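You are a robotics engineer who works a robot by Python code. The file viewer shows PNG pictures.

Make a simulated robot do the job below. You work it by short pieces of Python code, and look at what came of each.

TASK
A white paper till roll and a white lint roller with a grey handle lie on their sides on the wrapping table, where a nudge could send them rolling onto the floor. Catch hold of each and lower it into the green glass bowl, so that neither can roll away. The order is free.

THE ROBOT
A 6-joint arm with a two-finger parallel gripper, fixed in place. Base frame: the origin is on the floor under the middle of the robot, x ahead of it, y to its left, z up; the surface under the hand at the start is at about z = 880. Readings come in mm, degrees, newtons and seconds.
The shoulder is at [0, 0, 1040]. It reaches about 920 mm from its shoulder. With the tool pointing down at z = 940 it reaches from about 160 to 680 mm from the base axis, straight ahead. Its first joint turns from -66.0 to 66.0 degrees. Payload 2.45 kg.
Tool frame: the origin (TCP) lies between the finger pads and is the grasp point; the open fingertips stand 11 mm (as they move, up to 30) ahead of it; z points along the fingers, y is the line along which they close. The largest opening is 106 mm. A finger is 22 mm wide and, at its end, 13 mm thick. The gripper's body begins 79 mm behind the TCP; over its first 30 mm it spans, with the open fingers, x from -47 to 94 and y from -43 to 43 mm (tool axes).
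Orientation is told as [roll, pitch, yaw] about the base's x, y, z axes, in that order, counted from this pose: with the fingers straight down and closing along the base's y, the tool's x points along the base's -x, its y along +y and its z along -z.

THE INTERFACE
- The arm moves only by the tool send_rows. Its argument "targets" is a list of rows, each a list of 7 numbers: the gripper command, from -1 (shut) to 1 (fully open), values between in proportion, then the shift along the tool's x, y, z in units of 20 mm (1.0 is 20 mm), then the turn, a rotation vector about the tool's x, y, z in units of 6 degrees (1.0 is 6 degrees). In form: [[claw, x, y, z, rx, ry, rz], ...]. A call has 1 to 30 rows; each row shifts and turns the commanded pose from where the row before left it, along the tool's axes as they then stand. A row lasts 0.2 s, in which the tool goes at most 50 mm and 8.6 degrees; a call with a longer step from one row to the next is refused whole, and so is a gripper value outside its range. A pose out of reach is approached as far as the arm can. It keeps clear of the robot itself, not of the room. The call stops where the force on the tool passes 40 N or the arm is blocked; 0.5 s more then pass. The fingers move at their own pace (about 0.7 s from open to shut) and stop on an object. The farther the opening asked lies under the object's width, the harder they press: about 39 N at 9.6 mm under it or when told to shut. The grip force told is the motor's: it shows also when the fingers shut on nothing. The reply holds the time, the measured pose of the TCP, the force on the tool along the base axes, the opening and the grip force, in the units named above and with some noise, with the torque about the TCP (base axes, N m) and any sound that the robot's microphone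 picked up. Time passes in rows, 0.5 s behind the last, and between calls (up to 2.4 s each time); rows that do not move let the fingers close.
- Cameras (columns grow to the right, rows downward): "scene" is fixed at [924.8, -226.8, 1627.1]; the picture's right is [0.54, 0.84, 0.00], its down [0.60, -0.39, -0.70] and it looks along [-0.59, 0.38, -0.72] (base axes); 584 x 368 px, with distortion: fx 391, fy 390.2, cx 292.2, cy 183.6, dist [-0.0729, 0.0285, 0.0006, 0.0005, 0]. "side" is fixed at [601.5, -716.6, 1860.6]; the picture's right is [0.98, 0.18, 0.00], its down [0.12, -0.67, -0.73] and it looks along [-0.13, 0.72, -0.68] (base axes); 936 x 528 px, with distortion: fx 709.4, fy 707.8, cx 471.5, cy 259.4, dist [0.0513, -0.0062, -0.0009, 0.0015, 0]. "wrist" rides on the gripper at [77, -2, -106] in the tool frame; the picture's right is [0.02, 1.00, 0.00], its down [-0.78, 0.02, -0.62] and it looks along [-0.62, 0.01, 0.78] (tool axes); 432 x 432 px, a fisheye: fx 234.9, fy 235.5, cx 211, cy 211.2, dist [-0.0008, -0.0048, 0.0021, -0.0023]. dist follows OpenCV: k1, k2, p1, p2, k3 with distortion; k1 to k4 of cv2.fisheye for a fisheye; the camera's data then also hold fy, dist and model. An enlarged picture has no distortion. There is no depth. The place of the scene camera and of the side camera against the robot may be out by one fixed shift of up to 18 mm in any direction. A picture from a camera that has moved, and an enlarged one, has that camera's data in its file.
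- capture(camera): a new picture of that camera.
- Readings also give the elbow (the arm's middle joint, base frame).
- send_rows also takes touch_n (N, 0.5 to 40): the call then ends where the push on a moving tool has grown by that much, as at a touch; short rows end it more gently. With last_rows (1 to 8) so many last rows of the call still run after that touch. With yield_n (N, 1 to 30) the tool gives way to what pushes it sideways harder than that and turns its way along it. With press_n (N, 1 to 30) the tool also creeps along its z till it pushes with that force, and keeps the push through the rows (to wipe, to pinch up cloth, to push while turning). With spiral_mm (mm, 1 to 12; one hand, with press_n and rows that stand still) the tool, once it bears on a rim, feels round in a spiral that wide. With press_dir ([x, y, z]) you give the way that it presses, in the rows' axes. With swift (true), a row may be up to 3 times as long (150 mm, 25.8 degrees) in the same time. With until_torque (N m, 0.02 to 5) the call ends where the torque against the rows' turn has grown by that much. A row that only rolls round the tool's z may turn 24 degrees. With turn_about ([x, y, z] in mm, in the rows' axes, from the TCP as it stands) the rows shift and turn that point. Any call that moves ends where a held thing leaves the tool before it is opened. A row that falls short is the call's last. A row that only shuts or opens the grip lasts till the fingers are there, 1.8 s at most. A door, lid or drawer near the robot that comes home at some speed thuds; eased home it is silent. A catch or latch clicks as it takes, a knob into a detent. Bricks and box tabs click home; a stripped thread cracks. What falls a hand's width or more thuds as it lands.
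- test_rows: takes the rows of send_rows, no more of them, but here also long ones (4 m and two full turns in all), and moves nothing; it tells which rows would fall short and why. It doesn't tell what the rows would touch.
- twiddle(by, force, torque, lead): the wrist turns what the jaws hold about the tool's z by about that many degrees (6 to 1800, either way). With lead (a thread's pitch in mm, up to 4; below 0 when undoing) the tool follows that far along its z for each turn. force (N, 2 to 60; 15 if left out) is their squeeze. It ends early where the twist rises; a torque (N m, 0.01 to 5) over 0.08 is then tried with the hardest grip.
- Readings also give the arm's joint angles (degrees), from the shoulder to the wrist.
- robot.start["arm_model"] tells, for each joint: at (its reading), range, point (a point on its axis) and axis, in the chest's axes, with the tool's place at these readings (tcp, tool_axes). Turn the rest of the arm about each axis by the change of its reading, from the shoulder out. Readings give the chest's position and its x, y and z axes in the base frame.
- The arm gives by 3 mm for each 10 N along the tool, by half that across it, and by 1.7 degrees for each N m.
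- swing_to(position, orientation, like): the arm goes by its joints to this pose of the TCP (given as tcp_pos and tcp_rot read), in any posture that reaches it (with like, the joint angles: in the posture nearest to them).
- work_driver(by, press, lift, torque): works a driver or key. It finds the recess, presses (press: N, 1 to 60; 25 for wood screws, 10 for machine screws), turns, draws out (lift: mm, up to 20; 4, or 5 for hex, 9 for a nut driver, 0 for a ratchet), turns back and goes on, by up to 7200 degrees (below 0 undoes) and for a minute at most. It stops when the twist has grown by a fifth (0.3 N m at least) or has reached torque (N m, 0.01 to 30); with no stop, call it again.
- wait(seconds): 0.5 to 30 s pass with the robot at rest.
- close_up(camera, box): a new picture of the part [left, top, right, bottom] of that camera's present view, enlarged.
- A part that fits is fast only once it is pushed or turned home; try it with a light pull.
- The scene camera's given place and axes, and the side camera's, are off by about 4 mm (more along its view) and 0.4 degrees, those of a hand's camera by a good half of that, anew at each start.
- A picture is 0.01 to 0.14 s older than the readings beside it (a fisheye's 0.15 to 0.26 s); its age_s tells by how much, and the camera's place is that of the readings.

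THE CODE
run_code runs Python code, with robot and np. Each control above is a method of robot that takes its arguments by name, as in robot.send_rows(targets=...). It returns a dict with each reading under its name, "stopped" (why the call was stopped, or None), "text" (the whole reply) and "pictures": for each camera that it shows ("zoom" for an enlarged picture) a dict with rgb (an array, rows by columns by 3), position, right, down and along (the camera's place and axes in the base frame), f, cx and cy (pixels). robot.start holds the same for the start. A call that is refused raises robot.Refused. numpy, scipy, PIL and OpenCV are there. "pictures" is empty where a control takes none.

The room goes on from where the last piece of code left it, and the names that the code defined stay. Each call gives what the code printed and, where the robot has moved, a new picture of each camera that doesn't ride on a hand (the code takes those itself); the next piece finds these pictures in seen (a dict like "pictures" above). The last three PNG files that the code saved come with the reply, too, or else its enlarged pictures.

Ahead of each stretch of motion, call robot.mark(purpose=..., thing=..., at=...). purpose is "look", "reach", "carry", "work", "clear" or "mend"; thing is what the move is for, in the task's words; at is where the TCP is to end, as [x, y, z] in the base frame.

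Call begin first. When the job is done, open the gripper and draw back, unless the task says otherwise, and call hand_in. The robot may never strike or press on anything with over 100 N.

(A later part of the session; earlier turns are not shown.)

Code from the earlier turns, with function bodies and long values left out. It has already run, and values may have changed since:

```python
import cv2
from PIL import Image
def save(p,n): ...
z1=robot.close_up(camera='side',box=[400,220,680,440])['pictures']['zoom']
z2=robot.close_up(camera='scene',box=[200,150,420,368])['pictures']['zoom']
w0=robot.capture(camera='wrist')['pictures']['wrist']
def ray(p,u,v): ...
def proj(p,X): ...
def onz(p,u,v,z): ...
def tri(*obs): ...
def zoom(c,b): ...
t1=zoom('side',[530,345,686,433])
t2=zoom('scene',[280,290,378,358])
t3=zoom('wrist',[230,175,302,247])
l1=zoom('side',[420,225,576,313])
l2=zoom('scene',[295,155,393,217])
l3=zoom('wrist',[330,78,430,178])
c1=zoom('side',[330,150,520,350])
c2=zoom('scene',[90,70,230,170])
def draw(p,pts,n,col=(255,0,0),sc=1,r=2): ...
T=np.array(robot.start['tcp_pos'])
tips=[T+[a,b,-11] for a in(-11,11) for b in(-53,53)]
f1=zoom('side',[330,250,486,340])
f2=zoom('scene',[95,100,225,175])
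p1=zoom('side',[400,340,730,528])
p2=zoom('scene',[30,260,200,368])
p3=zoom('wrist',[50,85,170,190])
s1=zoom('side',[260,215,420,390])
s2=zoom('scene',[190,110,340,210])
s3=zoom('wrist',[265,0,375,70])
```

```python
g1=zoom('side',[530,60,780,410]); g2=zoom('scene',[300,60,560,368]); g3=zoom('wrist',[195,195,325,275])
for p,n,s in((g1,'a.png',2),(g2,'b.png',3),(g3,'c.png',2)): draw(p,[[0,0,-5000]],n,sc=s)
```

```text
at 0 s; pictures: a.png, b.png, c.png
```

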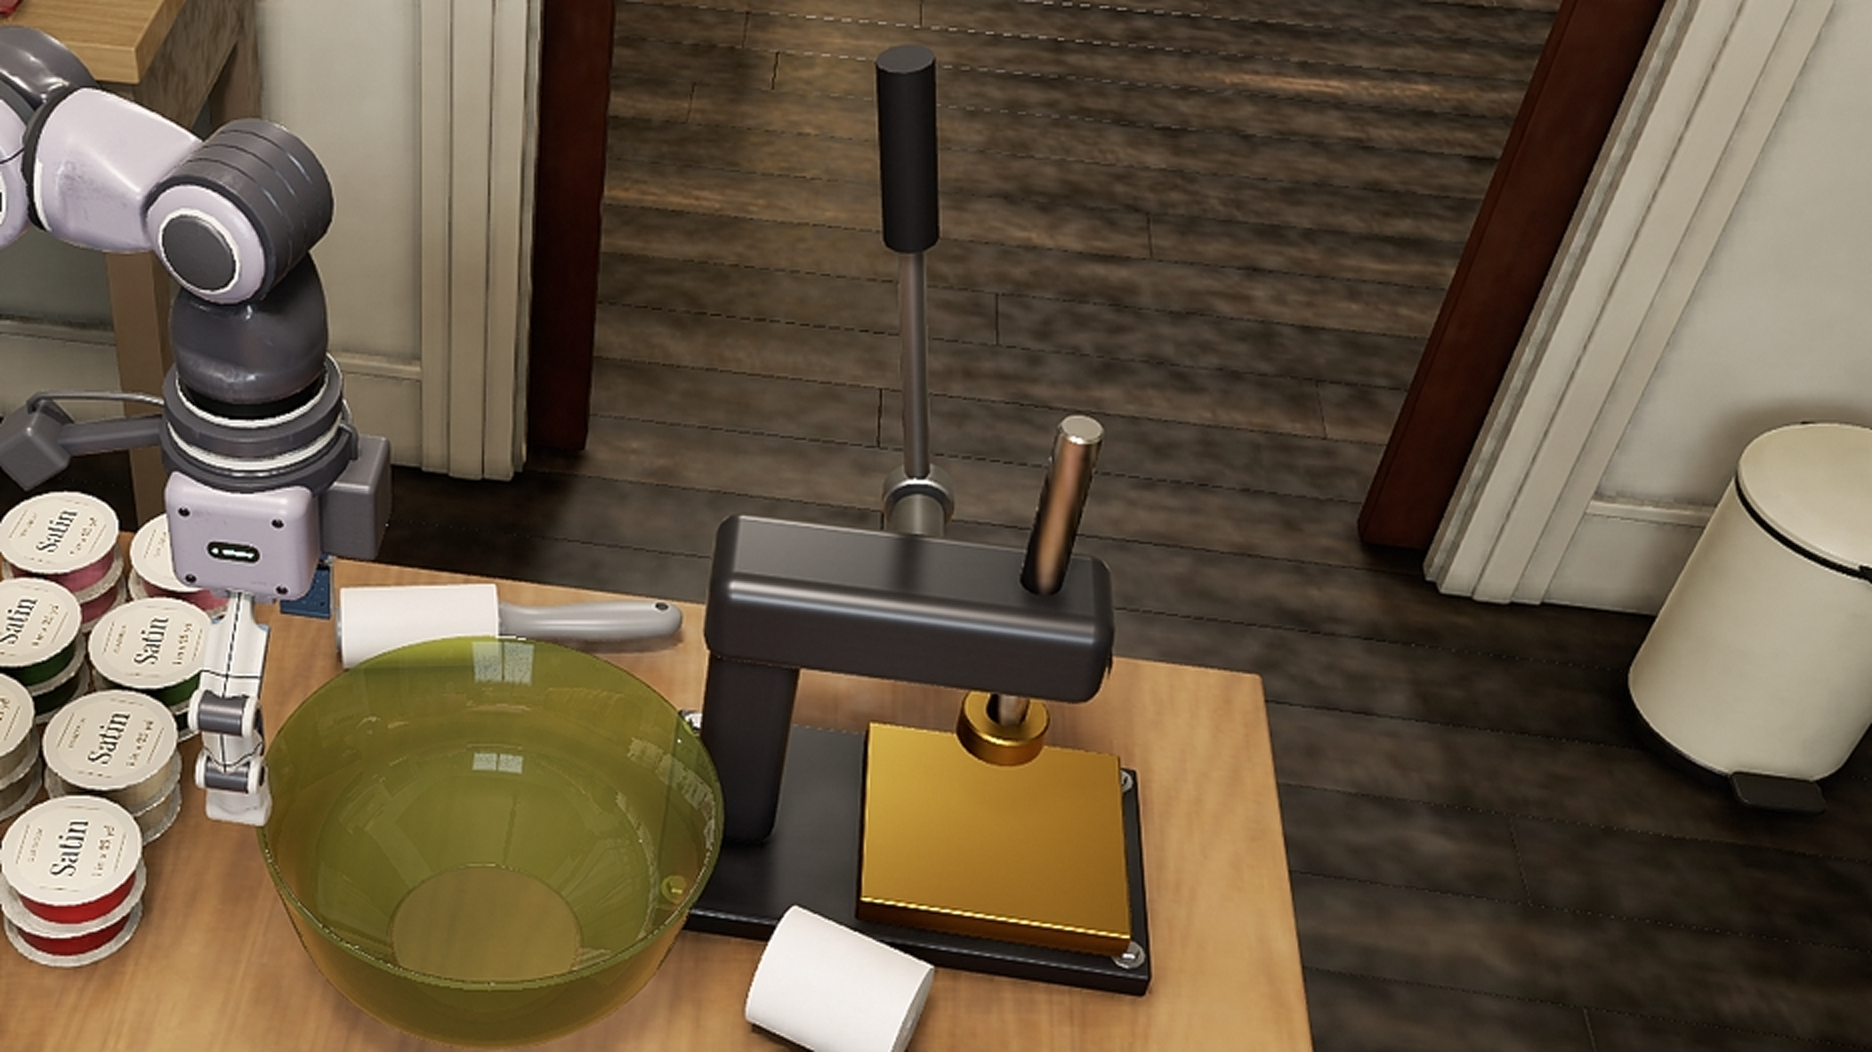

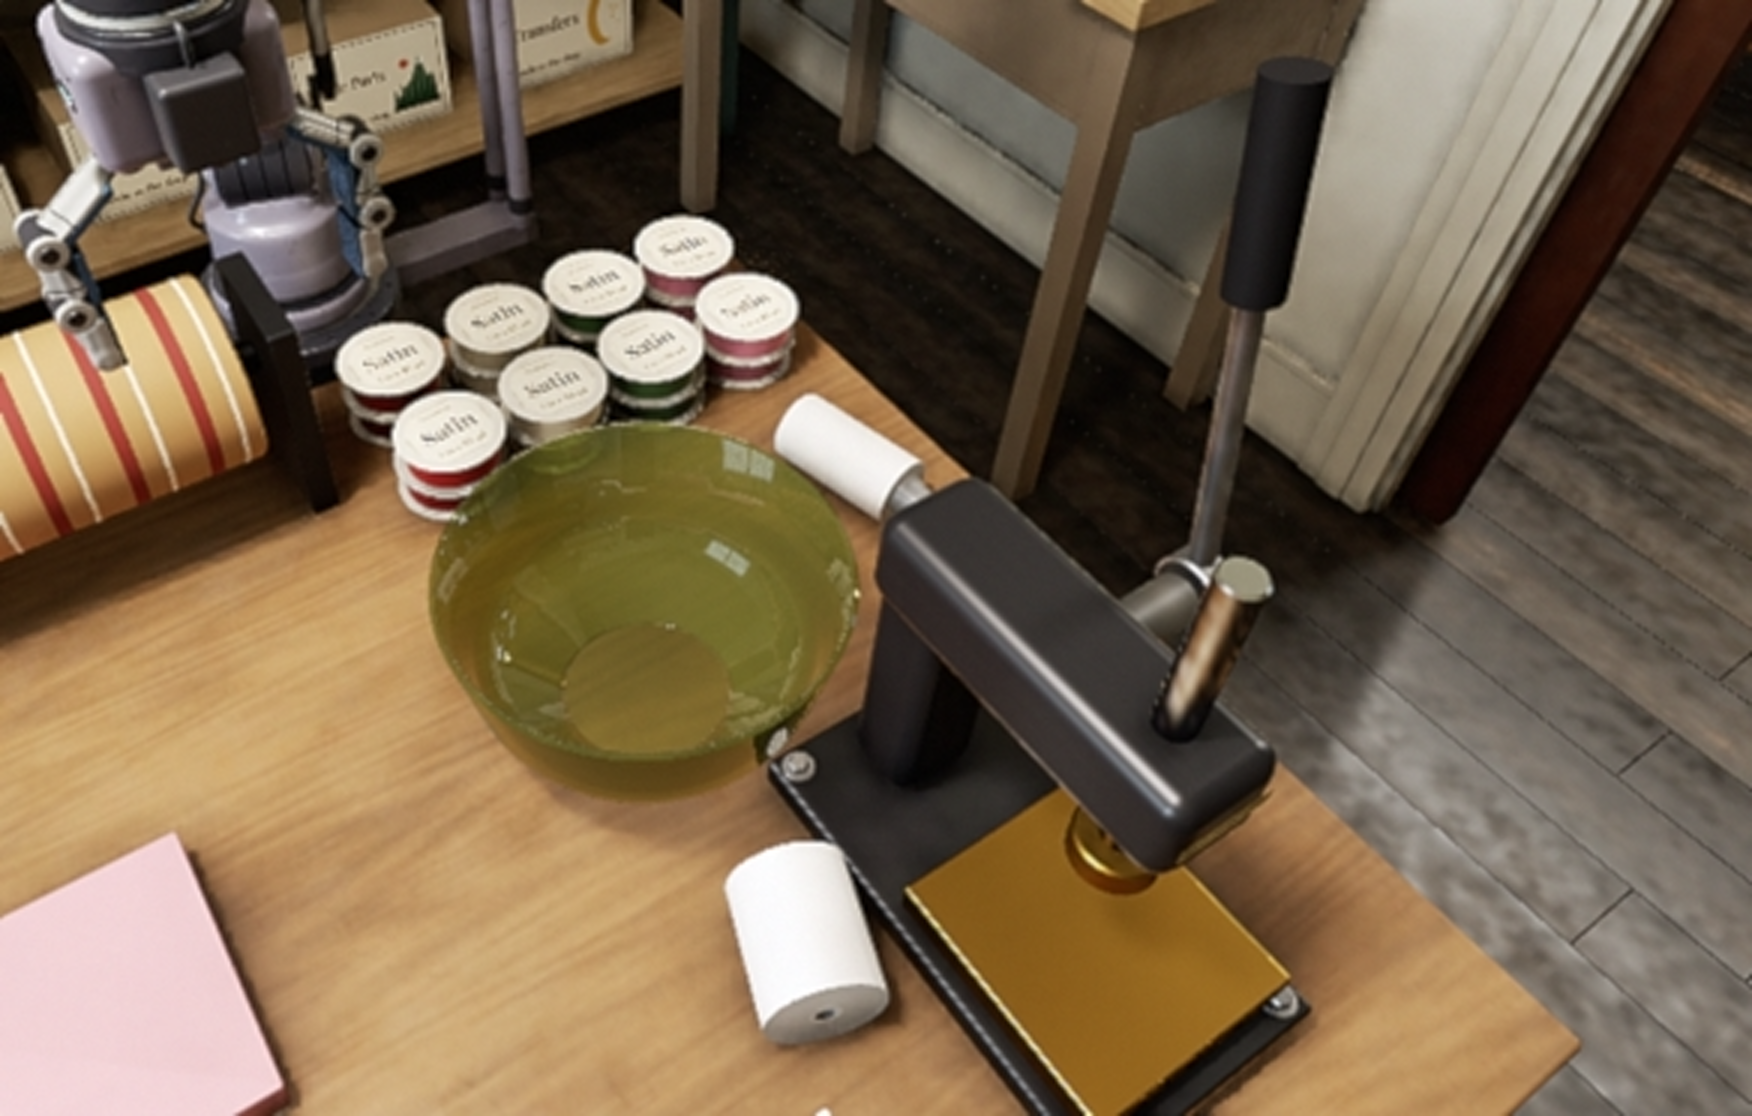

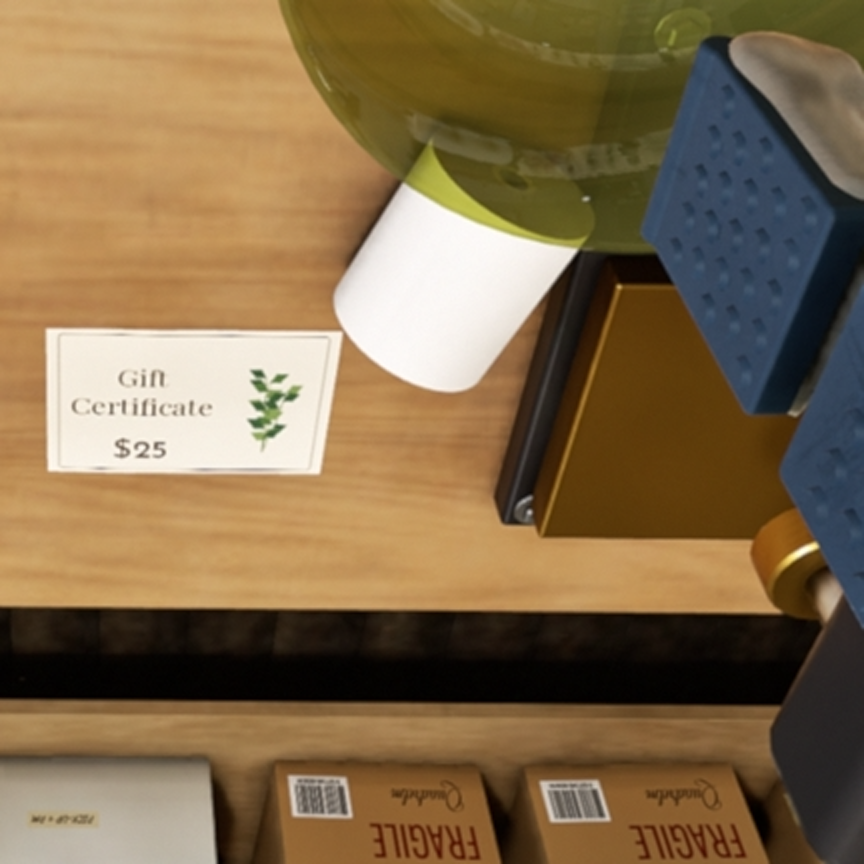

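```python
from scipy.optimize import least_squares
from scipy.spatial.transform import Rotation as Rot
def S(p,u,v,s=1): return (p,(u+.5)/s-.5,(v+.5)/s-.5)
def camid(p):
    x=p['position']
    if abs(x[1]+716.6)<1: return 0
    if abs(x[0]-924.8)<1 and abs(x[2]-1627.1)<1: return 1
    return 2
P={
'gold1':[S(t1,507,85),S(t2,438,104),S(t3,373,229)],
'gold2':[S(g1,1131,937,2),S(g3,541,537,2)],
'gold3':[S(g1,1119,756,2),S(g2,1291,979,3)],
'card1':[S(p1,695,240),S(g3,343,331,2),S(g2,826,1108,3)],
'card2':[S(p1,855,264),S(g3,321,474,2)],
'card3':[S(p1,867,475),S(g3,48,471,2)],
'card4':[S(p1,693,446),S(g3,46,328,2)],
'pink1':[S(p1,61,498),S(p2,415,108),S(p3,726,301,2)],
'pink2':[S(p2,50,291),S(p3,134,292,2)],
'pink3':[S(p2,516,344),S(p3,790,720,2)],
'hole':[S(l1,763,221),S(l3,132,361)],
'red':[S(s1,1001,769,2),S(s2,300,515,2),S(s3,140,412,2)],
'beige':[S(s1,1079,548,2),S(s2,519,416,2),S(s3,290,407,2)],
'green':[S(s1,1165,355,2),S(s2,726,335,2),S(s3,433,416,2)],
'beige2':[S(s1,793,507,2),S(s2,401,276,2),S(s3,405,97,2)],
'green2':[S(s1,894,315,2),S(s2,606,201,2),S(s3,586,115,2)],
'pk2':[S(s1,975,136,2),S(s2,796,124,2),S(s3,775,113,2)],
'lever':[S(g1,906,59,2),S(g2,1295,72,3)],
'ram':[S(g1,1081,430,2),S(g2,1244,578,3)],
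'tcorner':[S(g1,1260,675,2),S(g2,1580,1044,3)],
}
K=[([435.7,-72.3,1233.9],S(f1,638,94)),([435.7,-72.3,1233.9],S(f2,966,358,2)),([413.7,-72.3,1233.9],S(f1,541,82)),([413.7,-72.3,1233.9],S(f2,914,300,2)),([435.7,-178.3,1233.9],S(f2,378,574,2))]
names=list(P)
def corr(p,c):
    i=camid(p); q=dict(p)
    t=c[3+6*i:6+6*i]+(c[:3] if i<2 else 0); R=Rot.from_rotvec(np.radians(c[6+6*i:9+6*i])).as_matrix()
    q['position']=p['position']+t
    for k in('right','down','along'): q[k]=R@p[k]
    return q
def ang(p,X,u,v):
    o,d=ray(p,u,v); e=X-o; e/=np.linalg.norm(e); return np.cross(e,d)
def res(x):
    c=x[:21];X=x[21:].reshape(-1,3);r=[]
    for n,Xi in zip(names,X):
        for p,u,v in P[n]: r+=list(ang(corr(p,c),Xi,u,v)/(0.001 if camid(p)<2 else 0.002))
        if n.startswith('card') or n=='tcorner': r.append((Xi[2]-880)/4)
    for Xk,(p,u,v) in K: r+=list(ang(corr(p,c),np.array(Xk),u,v)/0.003)
    r+=list(c[:3]/10)
    for i in range(3):
        r+=list(c[3+6*i:6+6*i]/(3 if i<2 else 1.7))+list(c[6+6*i:9+6*i]/(0.3 if i<2 else 0.17))
    return np.array(r)
x0=np.concatenate([np.zeros(21)]+[tri(*P[n])[0] for n in names])
s=least_squares(res,x0,loss='soft_l1'); C=s.x[:21]
np.set_printoptions(suppress=True,precision=2,linewidth=150)
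print(s.cost,C[:3],C[3:].reshape(3,6))
def cc(p): return corr(p,C)
def ctri(*obs): return tri(*[(cc(p),u,v) for p,u,v in obs])
for n in names: print(n,ctri(*P[n]))
```

```text
6.9521000408601275 [-1.93  6.77 -1.54] [[ 0.52 -1.59  2.05 -0.06  0.01  0.24]
 [-0.7   2.47 -2.3   0.41 -0.08  0.08]
 [ 3.03  0.26 -2.36 -0.03 -0.02 -0.26]]
gold1 (array([695.8,  81.6, 918.2]), [np.float64(0.5), np.float64(0.4), np.float64(0.5)])
gold2 (array([843.1,  82.2, 919.1]), [np.float64(0.5), np.float64(0.5)])
gold3 (array([843. , 220.9, 917.8]), [np.float64(0.1), np.float64(0.1)])
card1 (array([754.3, -14. , 879.9]), [np.float64(0.1), np.float64(0.1), np.float64(0.1)])
card2 (array([844.5, -13.5, 880.1]), [np.float64(0.3), np.float64(0.3)])
card3 (array([ 844.5, -144.2,  880.2]), [np.float64(0.2), np.float64(0.2)])
card4 (array([ 754.6, -144.4,  880.1]), [np.float64(0.1), np.float64(0.1)])
pink1 (array([ 436.1, -246.1,  903.4]), [np.float64(0.2), np.float64(0.2), np.float64(0.0)])
pink2 (array([ 436.8, -453.8,  903.2]), [np.float64(0.1), np.float64(0.1)])
pink3 (array([ 603.9, -245.7,  903.6]), [np.float64(0.2), np.float64(0.2)])
hole (array([559.2, 302.3, 916.8]), [np.float64(0.2), np.float64(0.2)])
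red (array([253.3,  22.1, 933.6]), [np.float64(0.2), np.float64(0.2), np.float64(0.3)])
beige (array([250. , 108.2, 933.8]), [np.float64(0.2), np.float64(0.1), np.float64(0.3)])
green (array([252. , 192.7, 933.6]), [np.float64(0.3), np.float64(0.2), np.float64(0.3)])
beige2 (array([160.6, 108.3, 934.2]), [np.float64(0.2), np.float64(0.1), np.float64(0.2)])
green2 (array([163.2, 194.2, 934.3]), [np.float64(0.3), np.float64(0.1), np.float64(0.2)])
pk2 (array([161.2, 281.2, 933.8]), [np.float64(0.5), np.float64(0.4), np.float64(0.5)])
lever (array([ 652. ,  242.6, 1349.2]), [np.float64(0.3), np.float64(0.3)])
ram (array([ 759.5,  151.6, 1209.4]), [np.float64(0.3), np.float64(0.3)])
tcorner (array([946. , 347.4, 880.2]), [np.float64(0.7), np.float64(0.7)])
at 0 s; pictures: none, as the robot has not moved
```

```python
def raydist(p,u,v,A,a):
    o,d=ray(p,u,v); n=np.cross(d,a); return abs((A-o)@n)/np.linalg.norm(n)
def circ(c,a,r,n=360):
    a=np.array(a,float);a/=np.linalg.norm(a)
    e1=np.cross(a,[0,0,1.]) if abs(a[2])<.9 else np.cross(a,[1.,0,0]); e1/=np.linalg.norm(e1);e2=np.cross(a,e1)
    t=np.linspace(0,2*np.pi,n,endpoint=False)
    return np.array(c)+r*(np.outer(np.cos(t),e1)+np.outer(np.sin(t),e2))
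def cdist(p,u,v,pts):
    o,d=ray(p,u,v); return np.linalg.norm(np.cross(pts-o,d),axis=1).min()
def fitcyl(side,e0,e1,x0,free=False):
    def f(x):
        c=x[:3];yaw=np.radians(x[3]);r=x[4];L=x[5];pt=np.radians(x[6])
        a=np.array([np.cos(yaw)*np.cos(pt),np.sin(yaw)*np.cos(pt),np.sin(pt)])
        o=[raydist(p,u,v,c,a)-r for p,u,v in side]
        o+=[cdist(p,u,v,circ(c-a*L/2,a,r,2000)) for p,u,v in e0]
        o+=[cdist(p,u,v,circ(c+a*L/2,a,r,2000)) for p,u,v in e1]
        o.append(x[6]*(0.001 if free else 5))
        return o
    s=least_squares(f,x0,diff_step=None,x_scale=1.0); return s.x,np.abs(s.fun).max()
a,b,c_=cc(t1),cc(t2),cc(t3)
till=fitcyl([(a,379,99),(a,650,218),(a,281,325),(a,552,450),(b,164,100),(b,220,319),(b,341,50),(b,411,264),(c_,176,134),(c_,115,229),(c_,337,196),(c_,245,320)],
 [(a,379,99),(a,281,325),(a,318,190),(b,164,100),(b,250,37),(b,300,31)],
 [(a,650,218),(a,552,450),(a,593,320),(b,220,319),(b,411,264),(b,310,256),(b,320,329),(c_,160,308),(c_,220,328)],[690,20,913,-20,33,80,0])
print('till',till)
a,b,c_=cc(l1),cc(l2),cc(l3)
lint=fitcyl([(a,130,185),(a,433,177),(a,134,345),(b,213,82),(b,394,196),(b,150,180),(b,325,297),(c_,160,162),(c_,127,268),(c_,239,153),(c_,191,269)],
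 [(a,128,186),(a,129,260),(a,133,345),(b,165,113),(b,145,160),(b,200,83),(c_,195,162)],
 [(a,434,177),(a,440,250),(b,394,196),(b,350,232),(b,328,275),(c_,160,277)],[420,275,906,10,26,100,0],free=True)
print('lint',lint)
a,b=cc(z1),cc(z2);w=cc(w0)
rim=[(a,350,124),(a,250,145),(a,180,203),(a,166,275),(a,537,260),(a,500,183),(a,440,141),(a,350,405),(a,250,383),(a,450,385),(b,240,44),(b,141,130),(b,348,120),(b,180,63),(b,310,63),(w,238.3,148),(w,312,74.5),(w,372,135)]
def f(x): return [np.linalg.norm(onz(p,u,v,x[2])[:2]-x[:2])-x[3] for p,u,v in rim]
s=least_squares(f,[490,70,1000,130]);bowl=s.x;print('rim',s.x,s.fun)
bot=[(a,348,306),(a,272,365),(a,423,365),(a,300,320),(a,400,322),(b,245,141),(b,205,175),(b,286,172)]
def f(x): return [np.linalg.norm(onz(p,u,v,x[2])[:2]-x[:2])-x[3] for p,u,v in bot]
s=least_squares(f,[490,70,885,50]);bowlb=s.x;print('bottom',s.x,s.fun)
print('handle end',onz(cc(l1),805,243,906),onz(cc(l3),121,368,906),'cap',onz(cc(l1),117,265,906))
print('press top corners',ctri(S(g1,728,583,2),S(g2,893,520,3)),ctri(S(g1,732,519,2),S(g2,975,482,3)),ctri(S(g1,1095,622,2),S(g2,1178,805,3)),ctri(S(g1,1100,562,2),S(g2,1268,750,3)))
print('press base',ctri(S(g1,1135,770,2),S(g2,1310,1008,3)),onz(cc(g1),1147/2,995/2,880),onz(cc(g2),768/3,778/3,880))
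def cylpts(x,n=60):
    c=x[:3];yaw=np.radians(x[3]);pt=np.radians(x[6]);a=np.array([np.cos(yaw)*np.cos(pt),np.sin(yaw)*np.cos(pt),np.sin(pt)])
    return np.vstack([circ(c+a*x[5]/2*s,a,x[4],n) for s in(-1,1)])
pts=np.vstack([cylpts(till[0]),cylpts(lint[0]),circ(bowl[:3],[0,0,1],bowl[3],90),circ(bowlb[:3],[0,0,1],bowlb[3],40)])
draw(a,pts,'a.png',sc=2);draw(b,pts,'b.png',sc=2);draw(w,pts,'c.png',sc=3,r=1)
```

```text
till (array([687.77,  18.9 , 912.36, -20.3 ,  34.05,  80.01,   0.01]), np.float64(0.429684738712119))
lint (array([406.77, 267.56, 904.43,  13.29,  25.98, 100.16,  -0.1 ]), np.float64(0.5371129360660838))
rim [ 488.87   41.57 1004.66  125.13] [-0.45 -0.55  0.73 -0.7  -0.09 -0.63  0.88  0.22  1.27  0.26  1.87 -0.42  0.47 -0.09 -0.48 -0.79 -0.95 -0.55]
bottom [489.28  41.34 884.74  54.48] [-0.3   0.31 -0.45 -0.9   0.65  0.56 -0.03  0.17]
handle end [573.41 305.62 906.  ] [574.41 304.89 906.  ] cap [354.06 253.92 906.  ]
press top corners (array([ 599.2,  121.2, 1108.5]), [np.float64(0.6), np.float64(0.6)]) (array([ 597.2,  178.9, 1102.4]), [np.float64(0.0), np.float64(0.0)]) (array([ 787.1,  124.6, 1107.3]), [np.float64(1.8), np.float64(1.8)]) (array([ 790.8,  176.7, 1105.9]), [np.float64(0.6), np.float64(0.6)])
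press base (array([856.8, 228.2, 899.9]), [np.float64(0.4), np.float64(0.4)]) [860.    74.01 880.  ] [580.78  72.85 880.  ]
at 0 s; pictures: a.png, b.png, c.png
```

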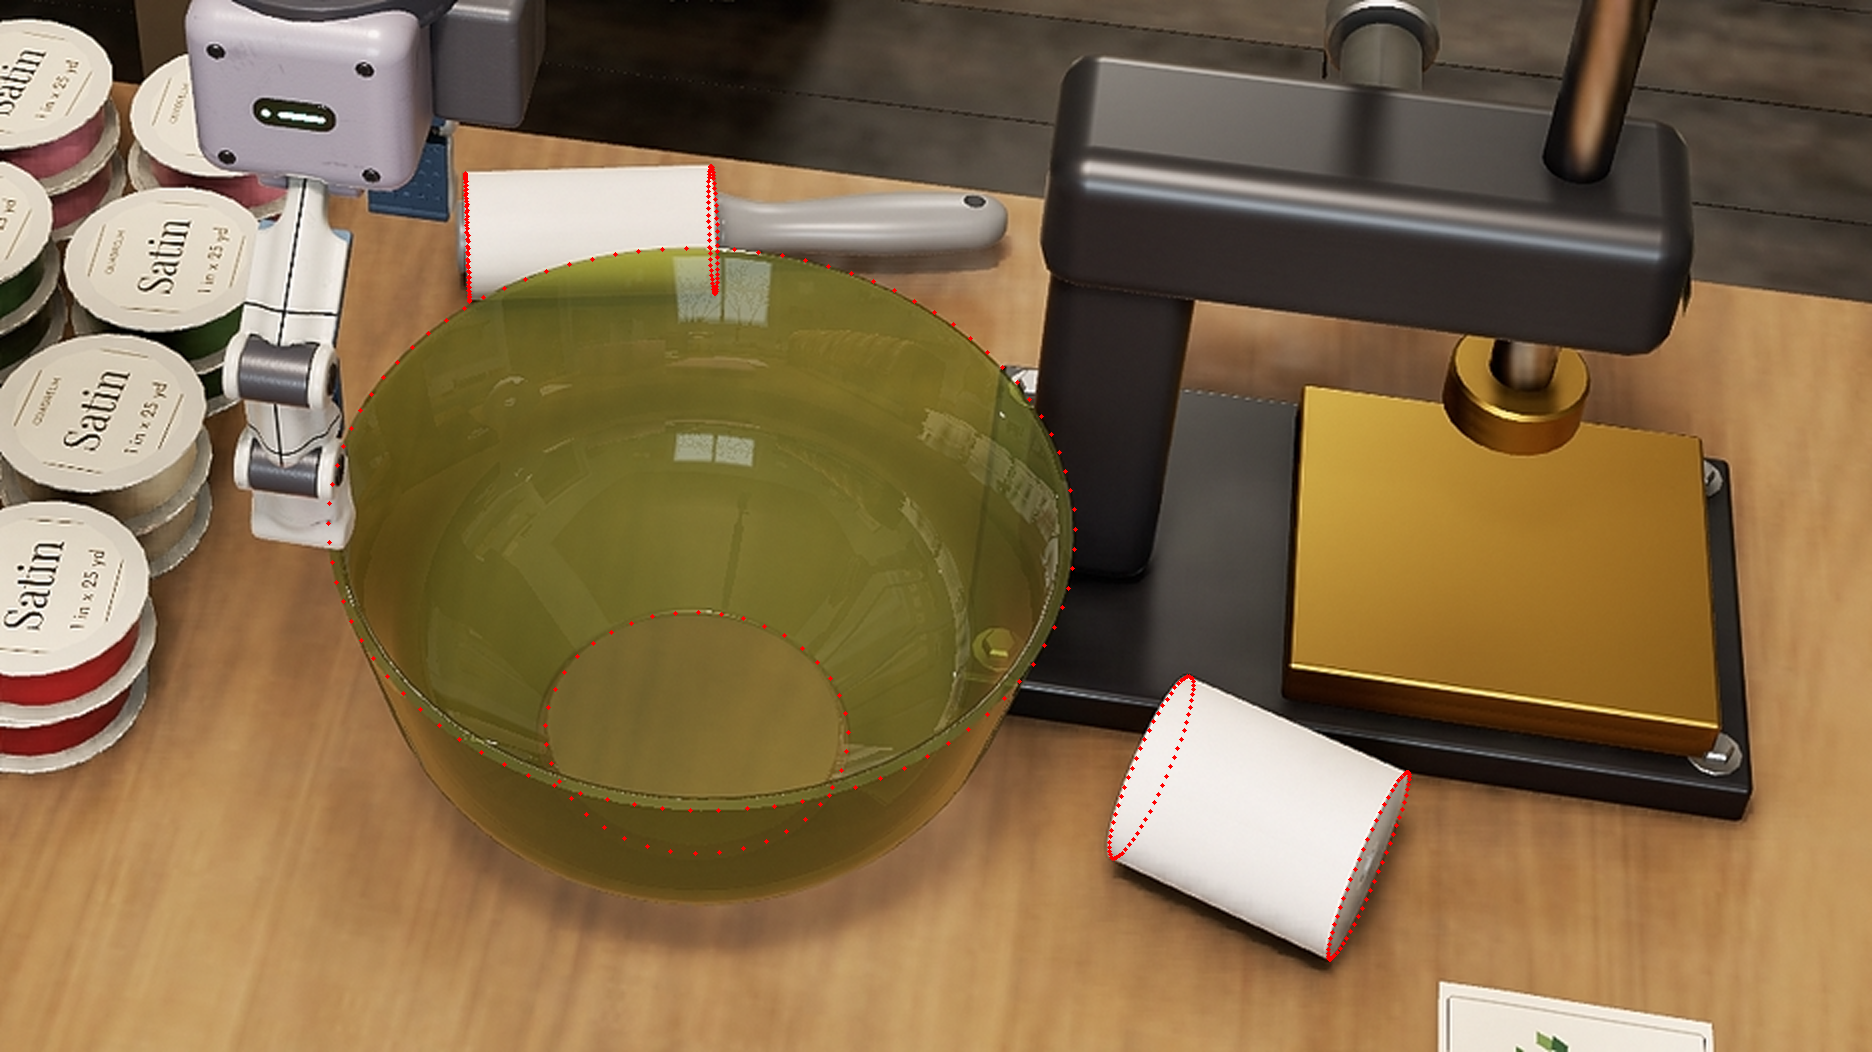

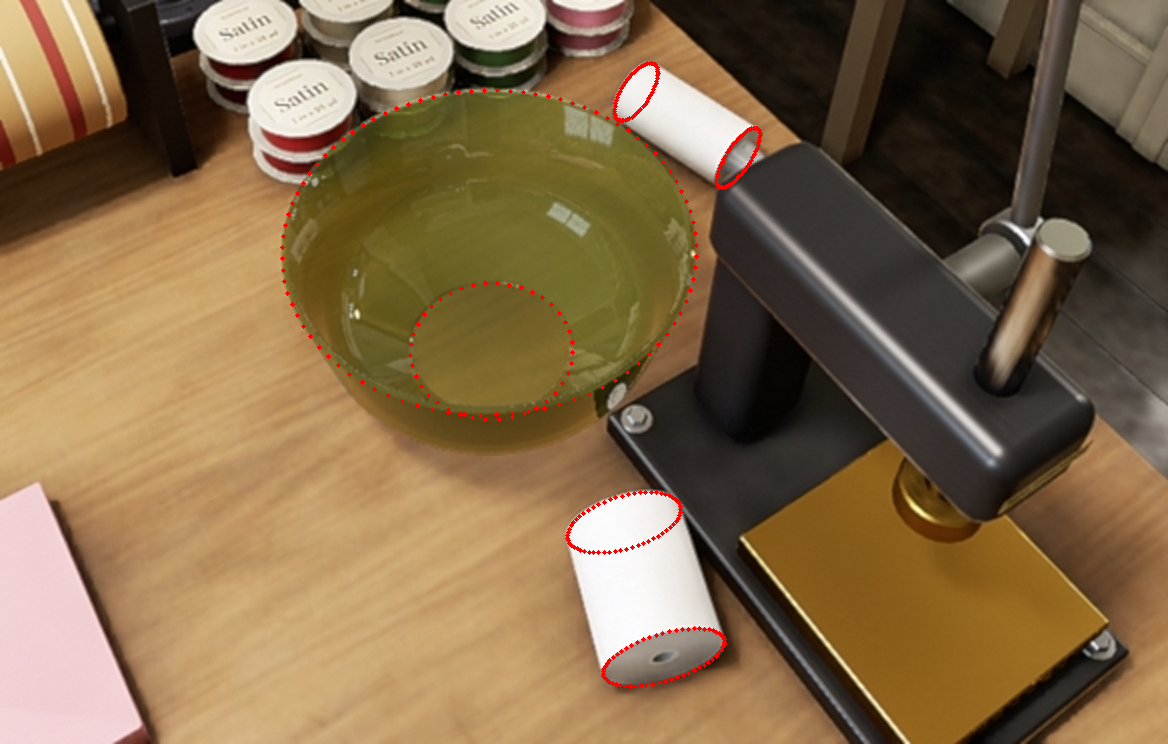

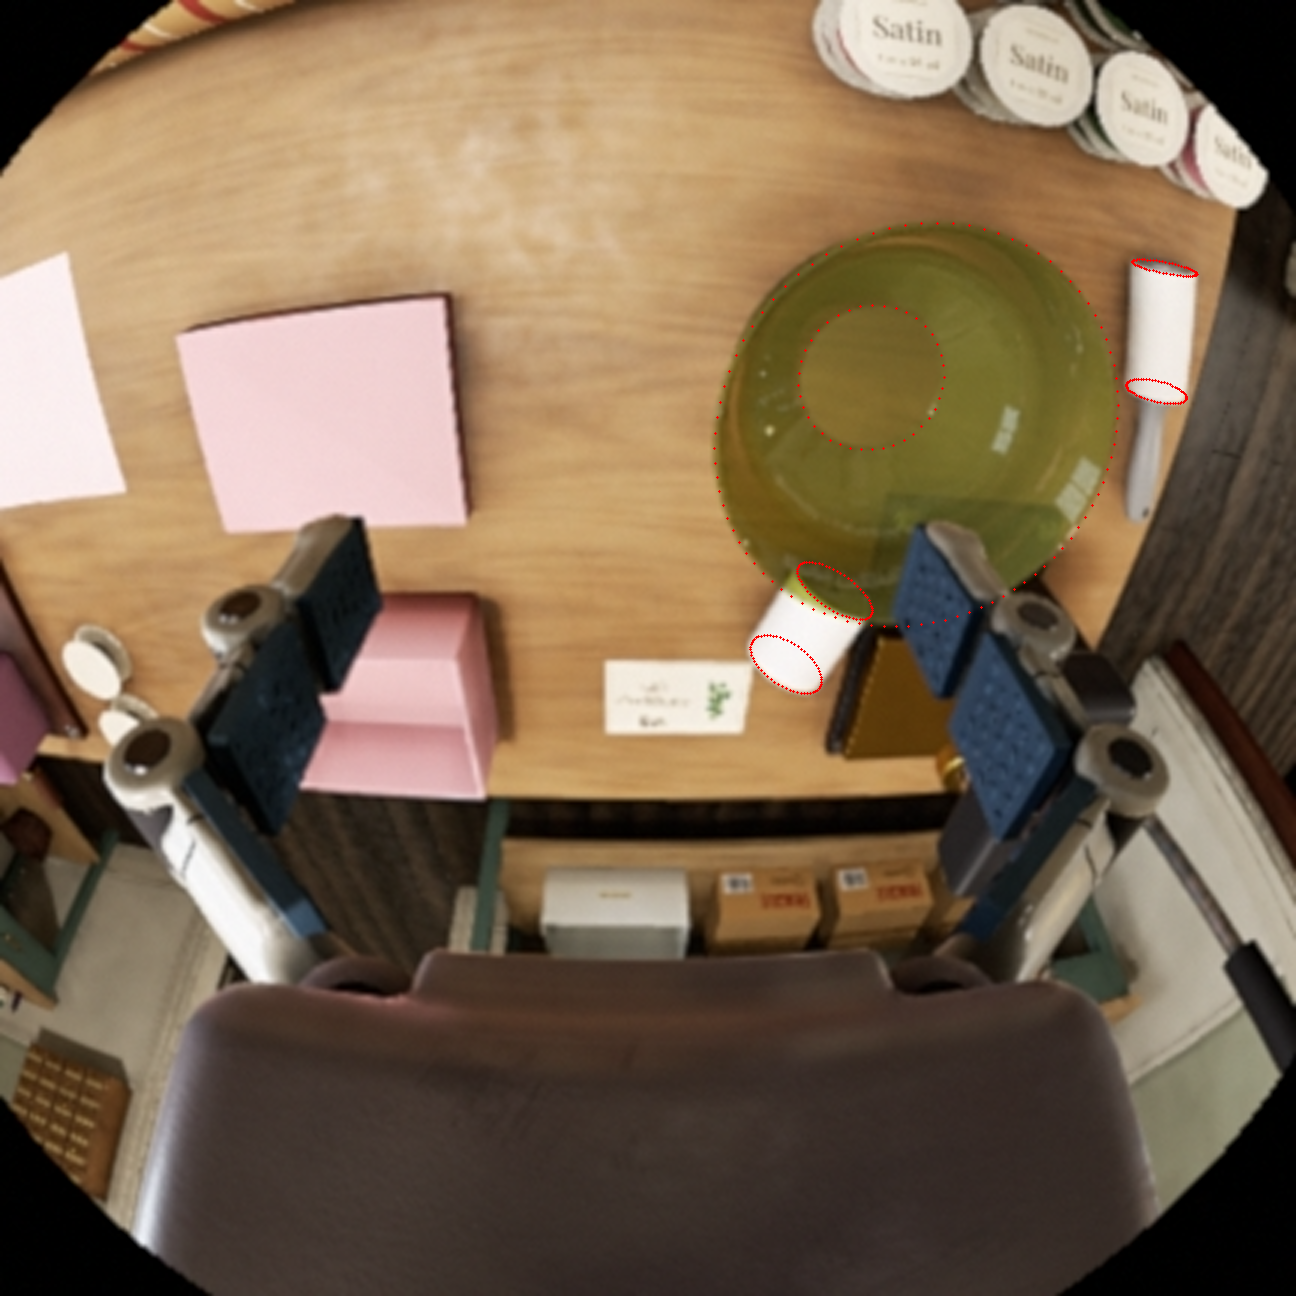

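```python
from scipy.interpolate import PchipInterpolator, CubicSpline
R0=np.diag([-1.,1,-1])
def Rm(rpy): return Rot.from_euler('xyz',rpy,degrees=True).as_matrix()@R0
def rpy(R): return Rot.from_matrix(R@R0).as_euler('xyz',degrees=True)
def G(w): return float(np.clip(w/53-1,-1,1))
state=robot.start
def cur():
    e=np.array(state['tcp_rot'],float)
    if e[2]<-90: e[2]+=360
    return np.concatenate([state['tcp_pos'],e])
def path(wps,n,ramp=0.25):
    W=np.array(wps,float)
    d=np.maximum(np.linalg.norm(np.diff(W[:,:3],axis=0),axis=1),np.linalg.norm(np.diff(W[:,3:6],axis=0),axis=1)*3)
    s=np.r_[0,np.cumsum(d)]/d.sum()
    f=PchipInterpolator(s,W)
    t=(np.arange(n)+.5)/n; v=np.minimum(1,np.minimum(t,1-t)/ramp); u=np.r_[0,np.cumsum(v)]/v.sum()
    return f(u)
def rows(Q,g):
    g=np.broadcast_to(g,(len(Q)-1,)); out=[]
    for a,b,gi in zip(Q[:-1],Q[1:],g):
        Ra,Rb=Rm(a[3:6]),Rm(b[3:6])
        out.append([float(gi)]+list(map(float,Ra.T@(b[:3]-a[:3])/20))+list(map(float,Rot.from_matrix(Ra.T@Rb).as_rotvec(degrees=True)/6)))
    return out
def boxpts(x0,x1,y0,y1,z0,z1,st=6):
    g=np.meshgrid(*[np.linspace(a,b,int(abs(b-a)/st)+2) for a,b in((x0,x1),(y0,y1),(z0,z1))],indexing='ij')
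    m=np.zeros(g[0].shape,bool);m[[0,-1]]=1;m[:,[0,-1]]=1;m[:,:,[0,-1]]=1
    return np.stack([a[m] for a in g],1)
def tipz(w): return 30-57*(1-np.sqrt(1-((w/2-10.5)/57)**2))
def hand(w):
    t=tipz(w);h=w/2;H={}
    H['fing']=np.vstack([boxpts(-11,11,s*h,s*(h+14),t-25,t,4) for s in(-1,1)])
    H['knuck']=np.vstack([boxpts(-15,15,s*h,s*(h+23),t-72,t-24,4) for s in(-1,1)])
    H['body']=np.vstack([boxpts(-30,30,-43,43,-140,-79),boxpts(-52,-28,-20,20,-140,-85),boxpts(-42,42,-45,45,-265,-140,10)])
    H['cam']=np.vstack([boxpts(68,104,-18,18,-135,-95),boxpts(35,80,-12,12,-150,-115)])
    return H
BOX={'base':(580,860,73,230,870,900),'gold':(695,844,81,222,870,919),'col':(598,655,120,180,870,1050),'head':(588,800,114,188,1035,1110),'lever':(635,715,185,265,1040,1355),'spools':(115,297,-22,325,870,936),'table':(100,950,-900,348,800,880)}
def sdbox(X,b):
    lo=np.array(b[::2]);hi=np.array(b[1::2]);q=np.maximum(lo-X,X-hi)
    return np.linalg.norm(np.maximum(q,0),axis=1)+np.minimum(q.max(1),0)
prof=np.array([[54,882],[82,900],[101,925],[114,960],[123,1004]],float)
def dbowl(X):
    r=np.hypot(X[:,0]-489,X[:,1]-41.5);p=np.stack([r,X[:,2]],1);o=[]
    pr=np.vstack([[0,prof[0,1]],prof])
    for a,b in zip(pr[:-1],pr[1:]):
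        t=np.clip((p-a)@(b-a)/((b-a)@(b-a)),0,1);o.append(np.linalg.norm(p-a-t[:,None]*(b-a),axis=1))
    return np.min(o,0)-2.2
def clear(Q,w,extra=None,lim=30):
    H=hand(w);out={}
    if extra is not None: H['held']=extra
    for i,q in enumerate(Q):
        R=Rm(q[3:6])
        for k,p in H.items():
            X=p@R.T+q[:3]
            for n,d in [(n,sdbox(X,b).min()) for n,b in BOX.items()]+[('bowl',dbowl(X).min())]:
                if d<lim and d<out.get((k,n),(1e9,))[0]: out[(k,n)]=(round(float(d),1),i)
    return out
H=hand(106);X=np.vstack([p[::3] for p in H.values()])@Rm(state['tcp_rot']).T+state['tcp_pos']
draw(cc(c1),X,'a.png',sc=2,r=1);draw(cc(c2),X,'b.png',sc=2,r=1)
eg=np.array([-8,5,159.7]);Rg=Rm(eg);print(Rg)
tc=np.array([687.8,18.9,913.5]);qg=np.r_[tc-8*Rg[:,2],eg];qp=np.r_[tc-80*Rg[:,2],eg]
Q=path([cur(),[610,-70,1100,-5,4,115],qp],28,0.2)
Q2=path([qp,qg],8)
print(qg,qp,clear(Q,90),clear(Q2,86))
r=rows(Q,np.linspace(1,G(86),28));print(np.abs(np.array(r)).max(0))
print(robot.test_rows(targets=r)['text'])
print(robot.test_rows(targets=rows(np.vstack([Q[::2],Q2[1:]]),1))['text'])
for q in(qp,qg): print(np.linalg.norm(q[:3]-226*Rg[:,2]-[0,0,1040]))
```

```text
[[ 0.93 -0.33  0.13]
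 [-0.35 -0.93  0.1 ]
 [ 0.09 -0.14 -0.99]]
[686.77  18.1  921.39  -8.     5.   159.7 ] [677.46  10.85 992.42  -8.     5.   159.7 ] {} {('fing', 'gold'): (3.9, 8), ('body', 'bowl'): (9.7, 7), ('fing', 'base'): (8.2, 8), ('fing', 'table'): (13.0, 8), ('knuck', 'gold'): (14.0, 8)}
[1.   0.62 0.72 0.9  0.16 0.1  1.27]
every row is in reach
every row is in reach
671.6623637229176
665.8029871535546
at 0 s; pictures: scene, side, a.png, b.png
```

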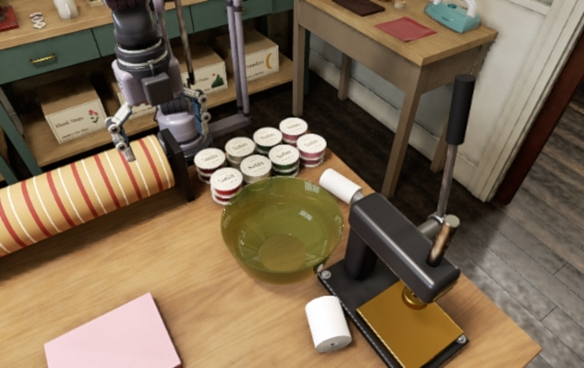

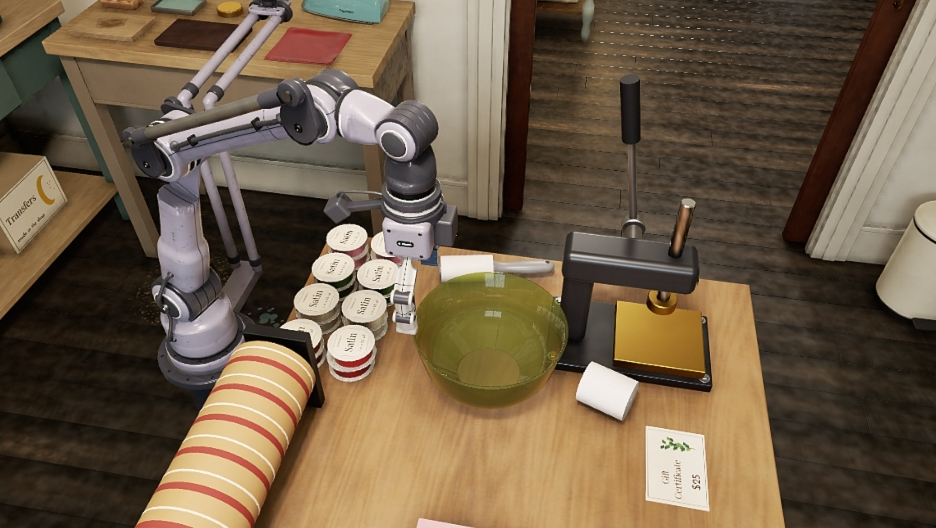

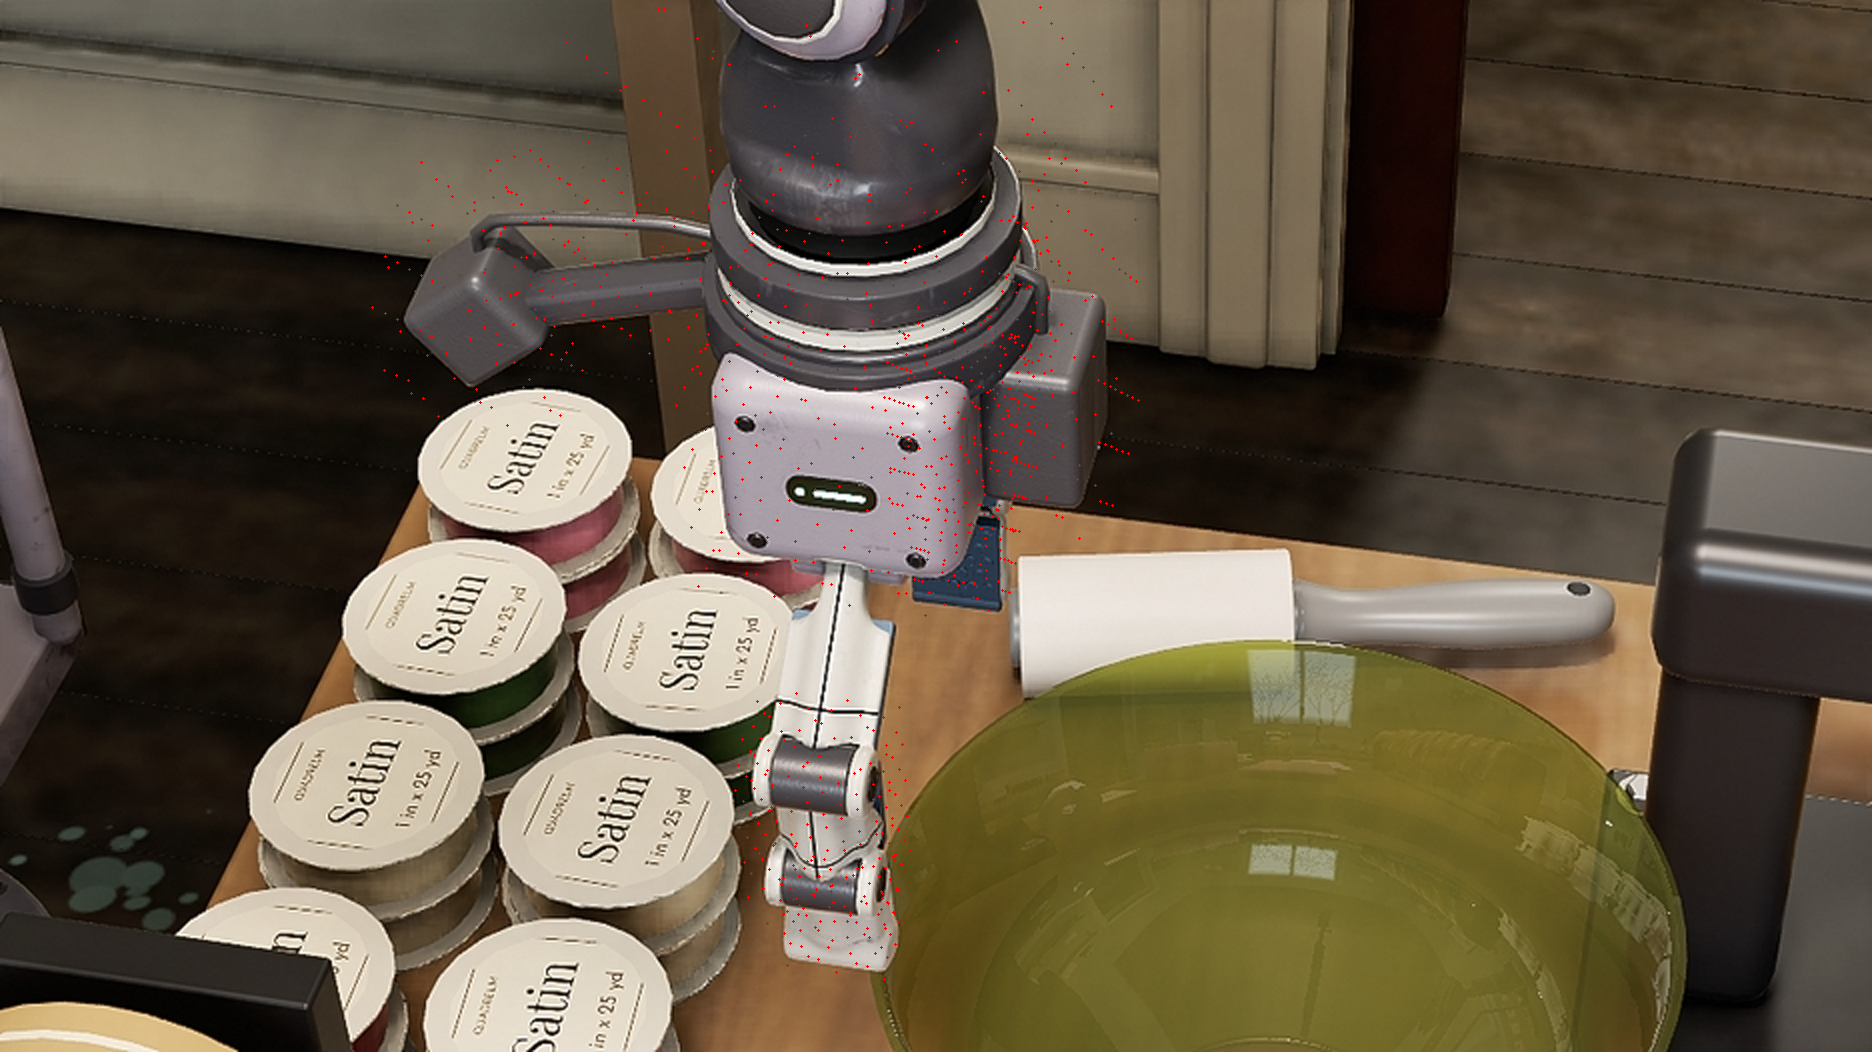

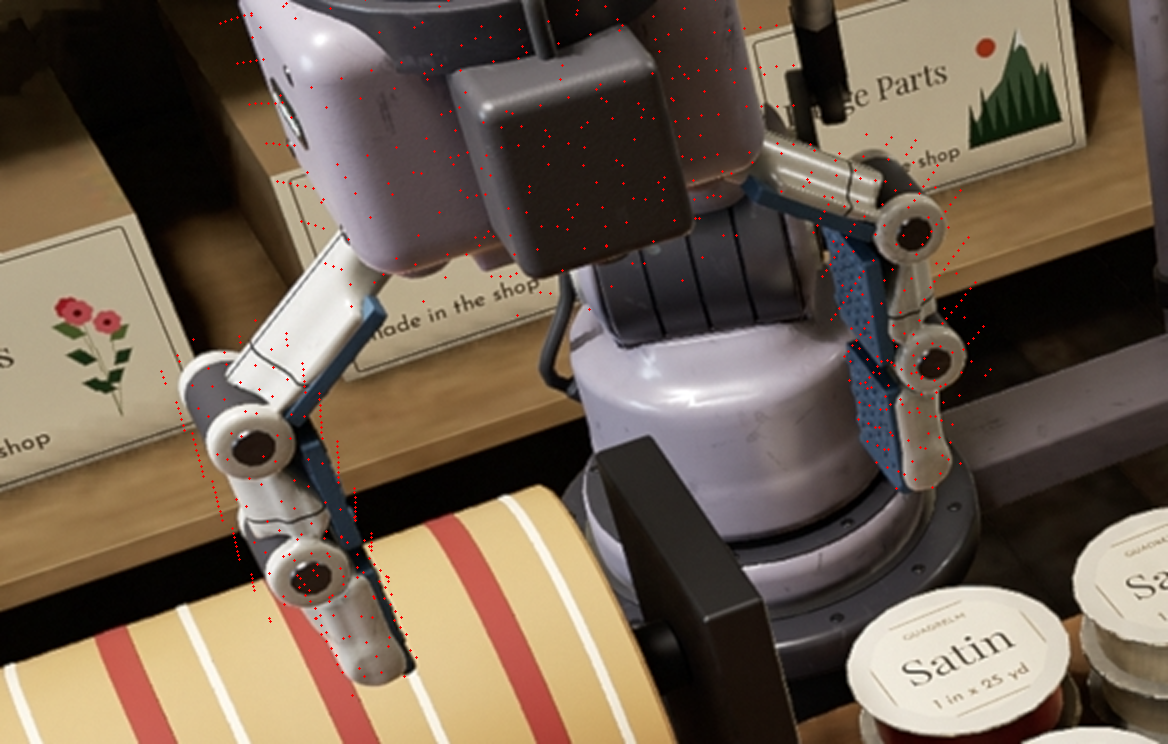

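```python
def go(Q,g,**k):
    global state
    state=robot.send_rows(targets=rows(Q,g),**k); print(state['text']); return state
eg=np.array([-8,4,159.7]);Rg=Rm(eg)
qg=np.r_[tc-9*Rg[:,2],eg];qp=np.r_[tc-78*Rg[:,2],eg]
Q=path([cur(),[610,-70,1100,-5,4,115],qp],27,0.2)
t=robot.test_rows(targets=rows(np.vstack([Q,qg]),1))['text'];print(t)
if t.startswith('every'):
    robot.mark(purpose='reach',thing='white paper till roll',at=qg[:3].round(1).tolist())
    go(Q,np.r_[np.ones(10),np.full(17,G(84))])
    w1=robot.capture(camera='wrist')['pictures']['wrist']
    pts=np.vstack([cylpts(till[0]),circ(bowl[:3],[0,0,1],bowl[3],90),circ(bowlb[:3],[0,0,1],bowlb[3],40)])
    draw(w1,pts,'c.png',sc=3,r=1)
```

```text
every row is in reach
time: 5.9
tcp_pos: [678.1, 10.5, 989.4]
tcp_rot: [-7.8, 4.0, 159.7]
contact_force: [-0.3, 0.6, -0.1]
torque: [-0.01, 0.01, 0.03]
gripper_width: 83.7
finger_force: 0.0
joint angles: [1.1, 58.1, 0.0, 88.4, 6.2, 83.7, -161.6]
elbow: [263.9, -5.8, 1207.9]
joints allow a turn about the tool's z of: [330.0, -10.0]
chest position: [-1.1, -0.5, 1040.6]
chest axes: [[1.0, 0.0, 0.0], [0.0, 1.0, 0.0], [0.0, 0.0, 1.0]]
at 6 s; pictures: scene, side, c.png
```

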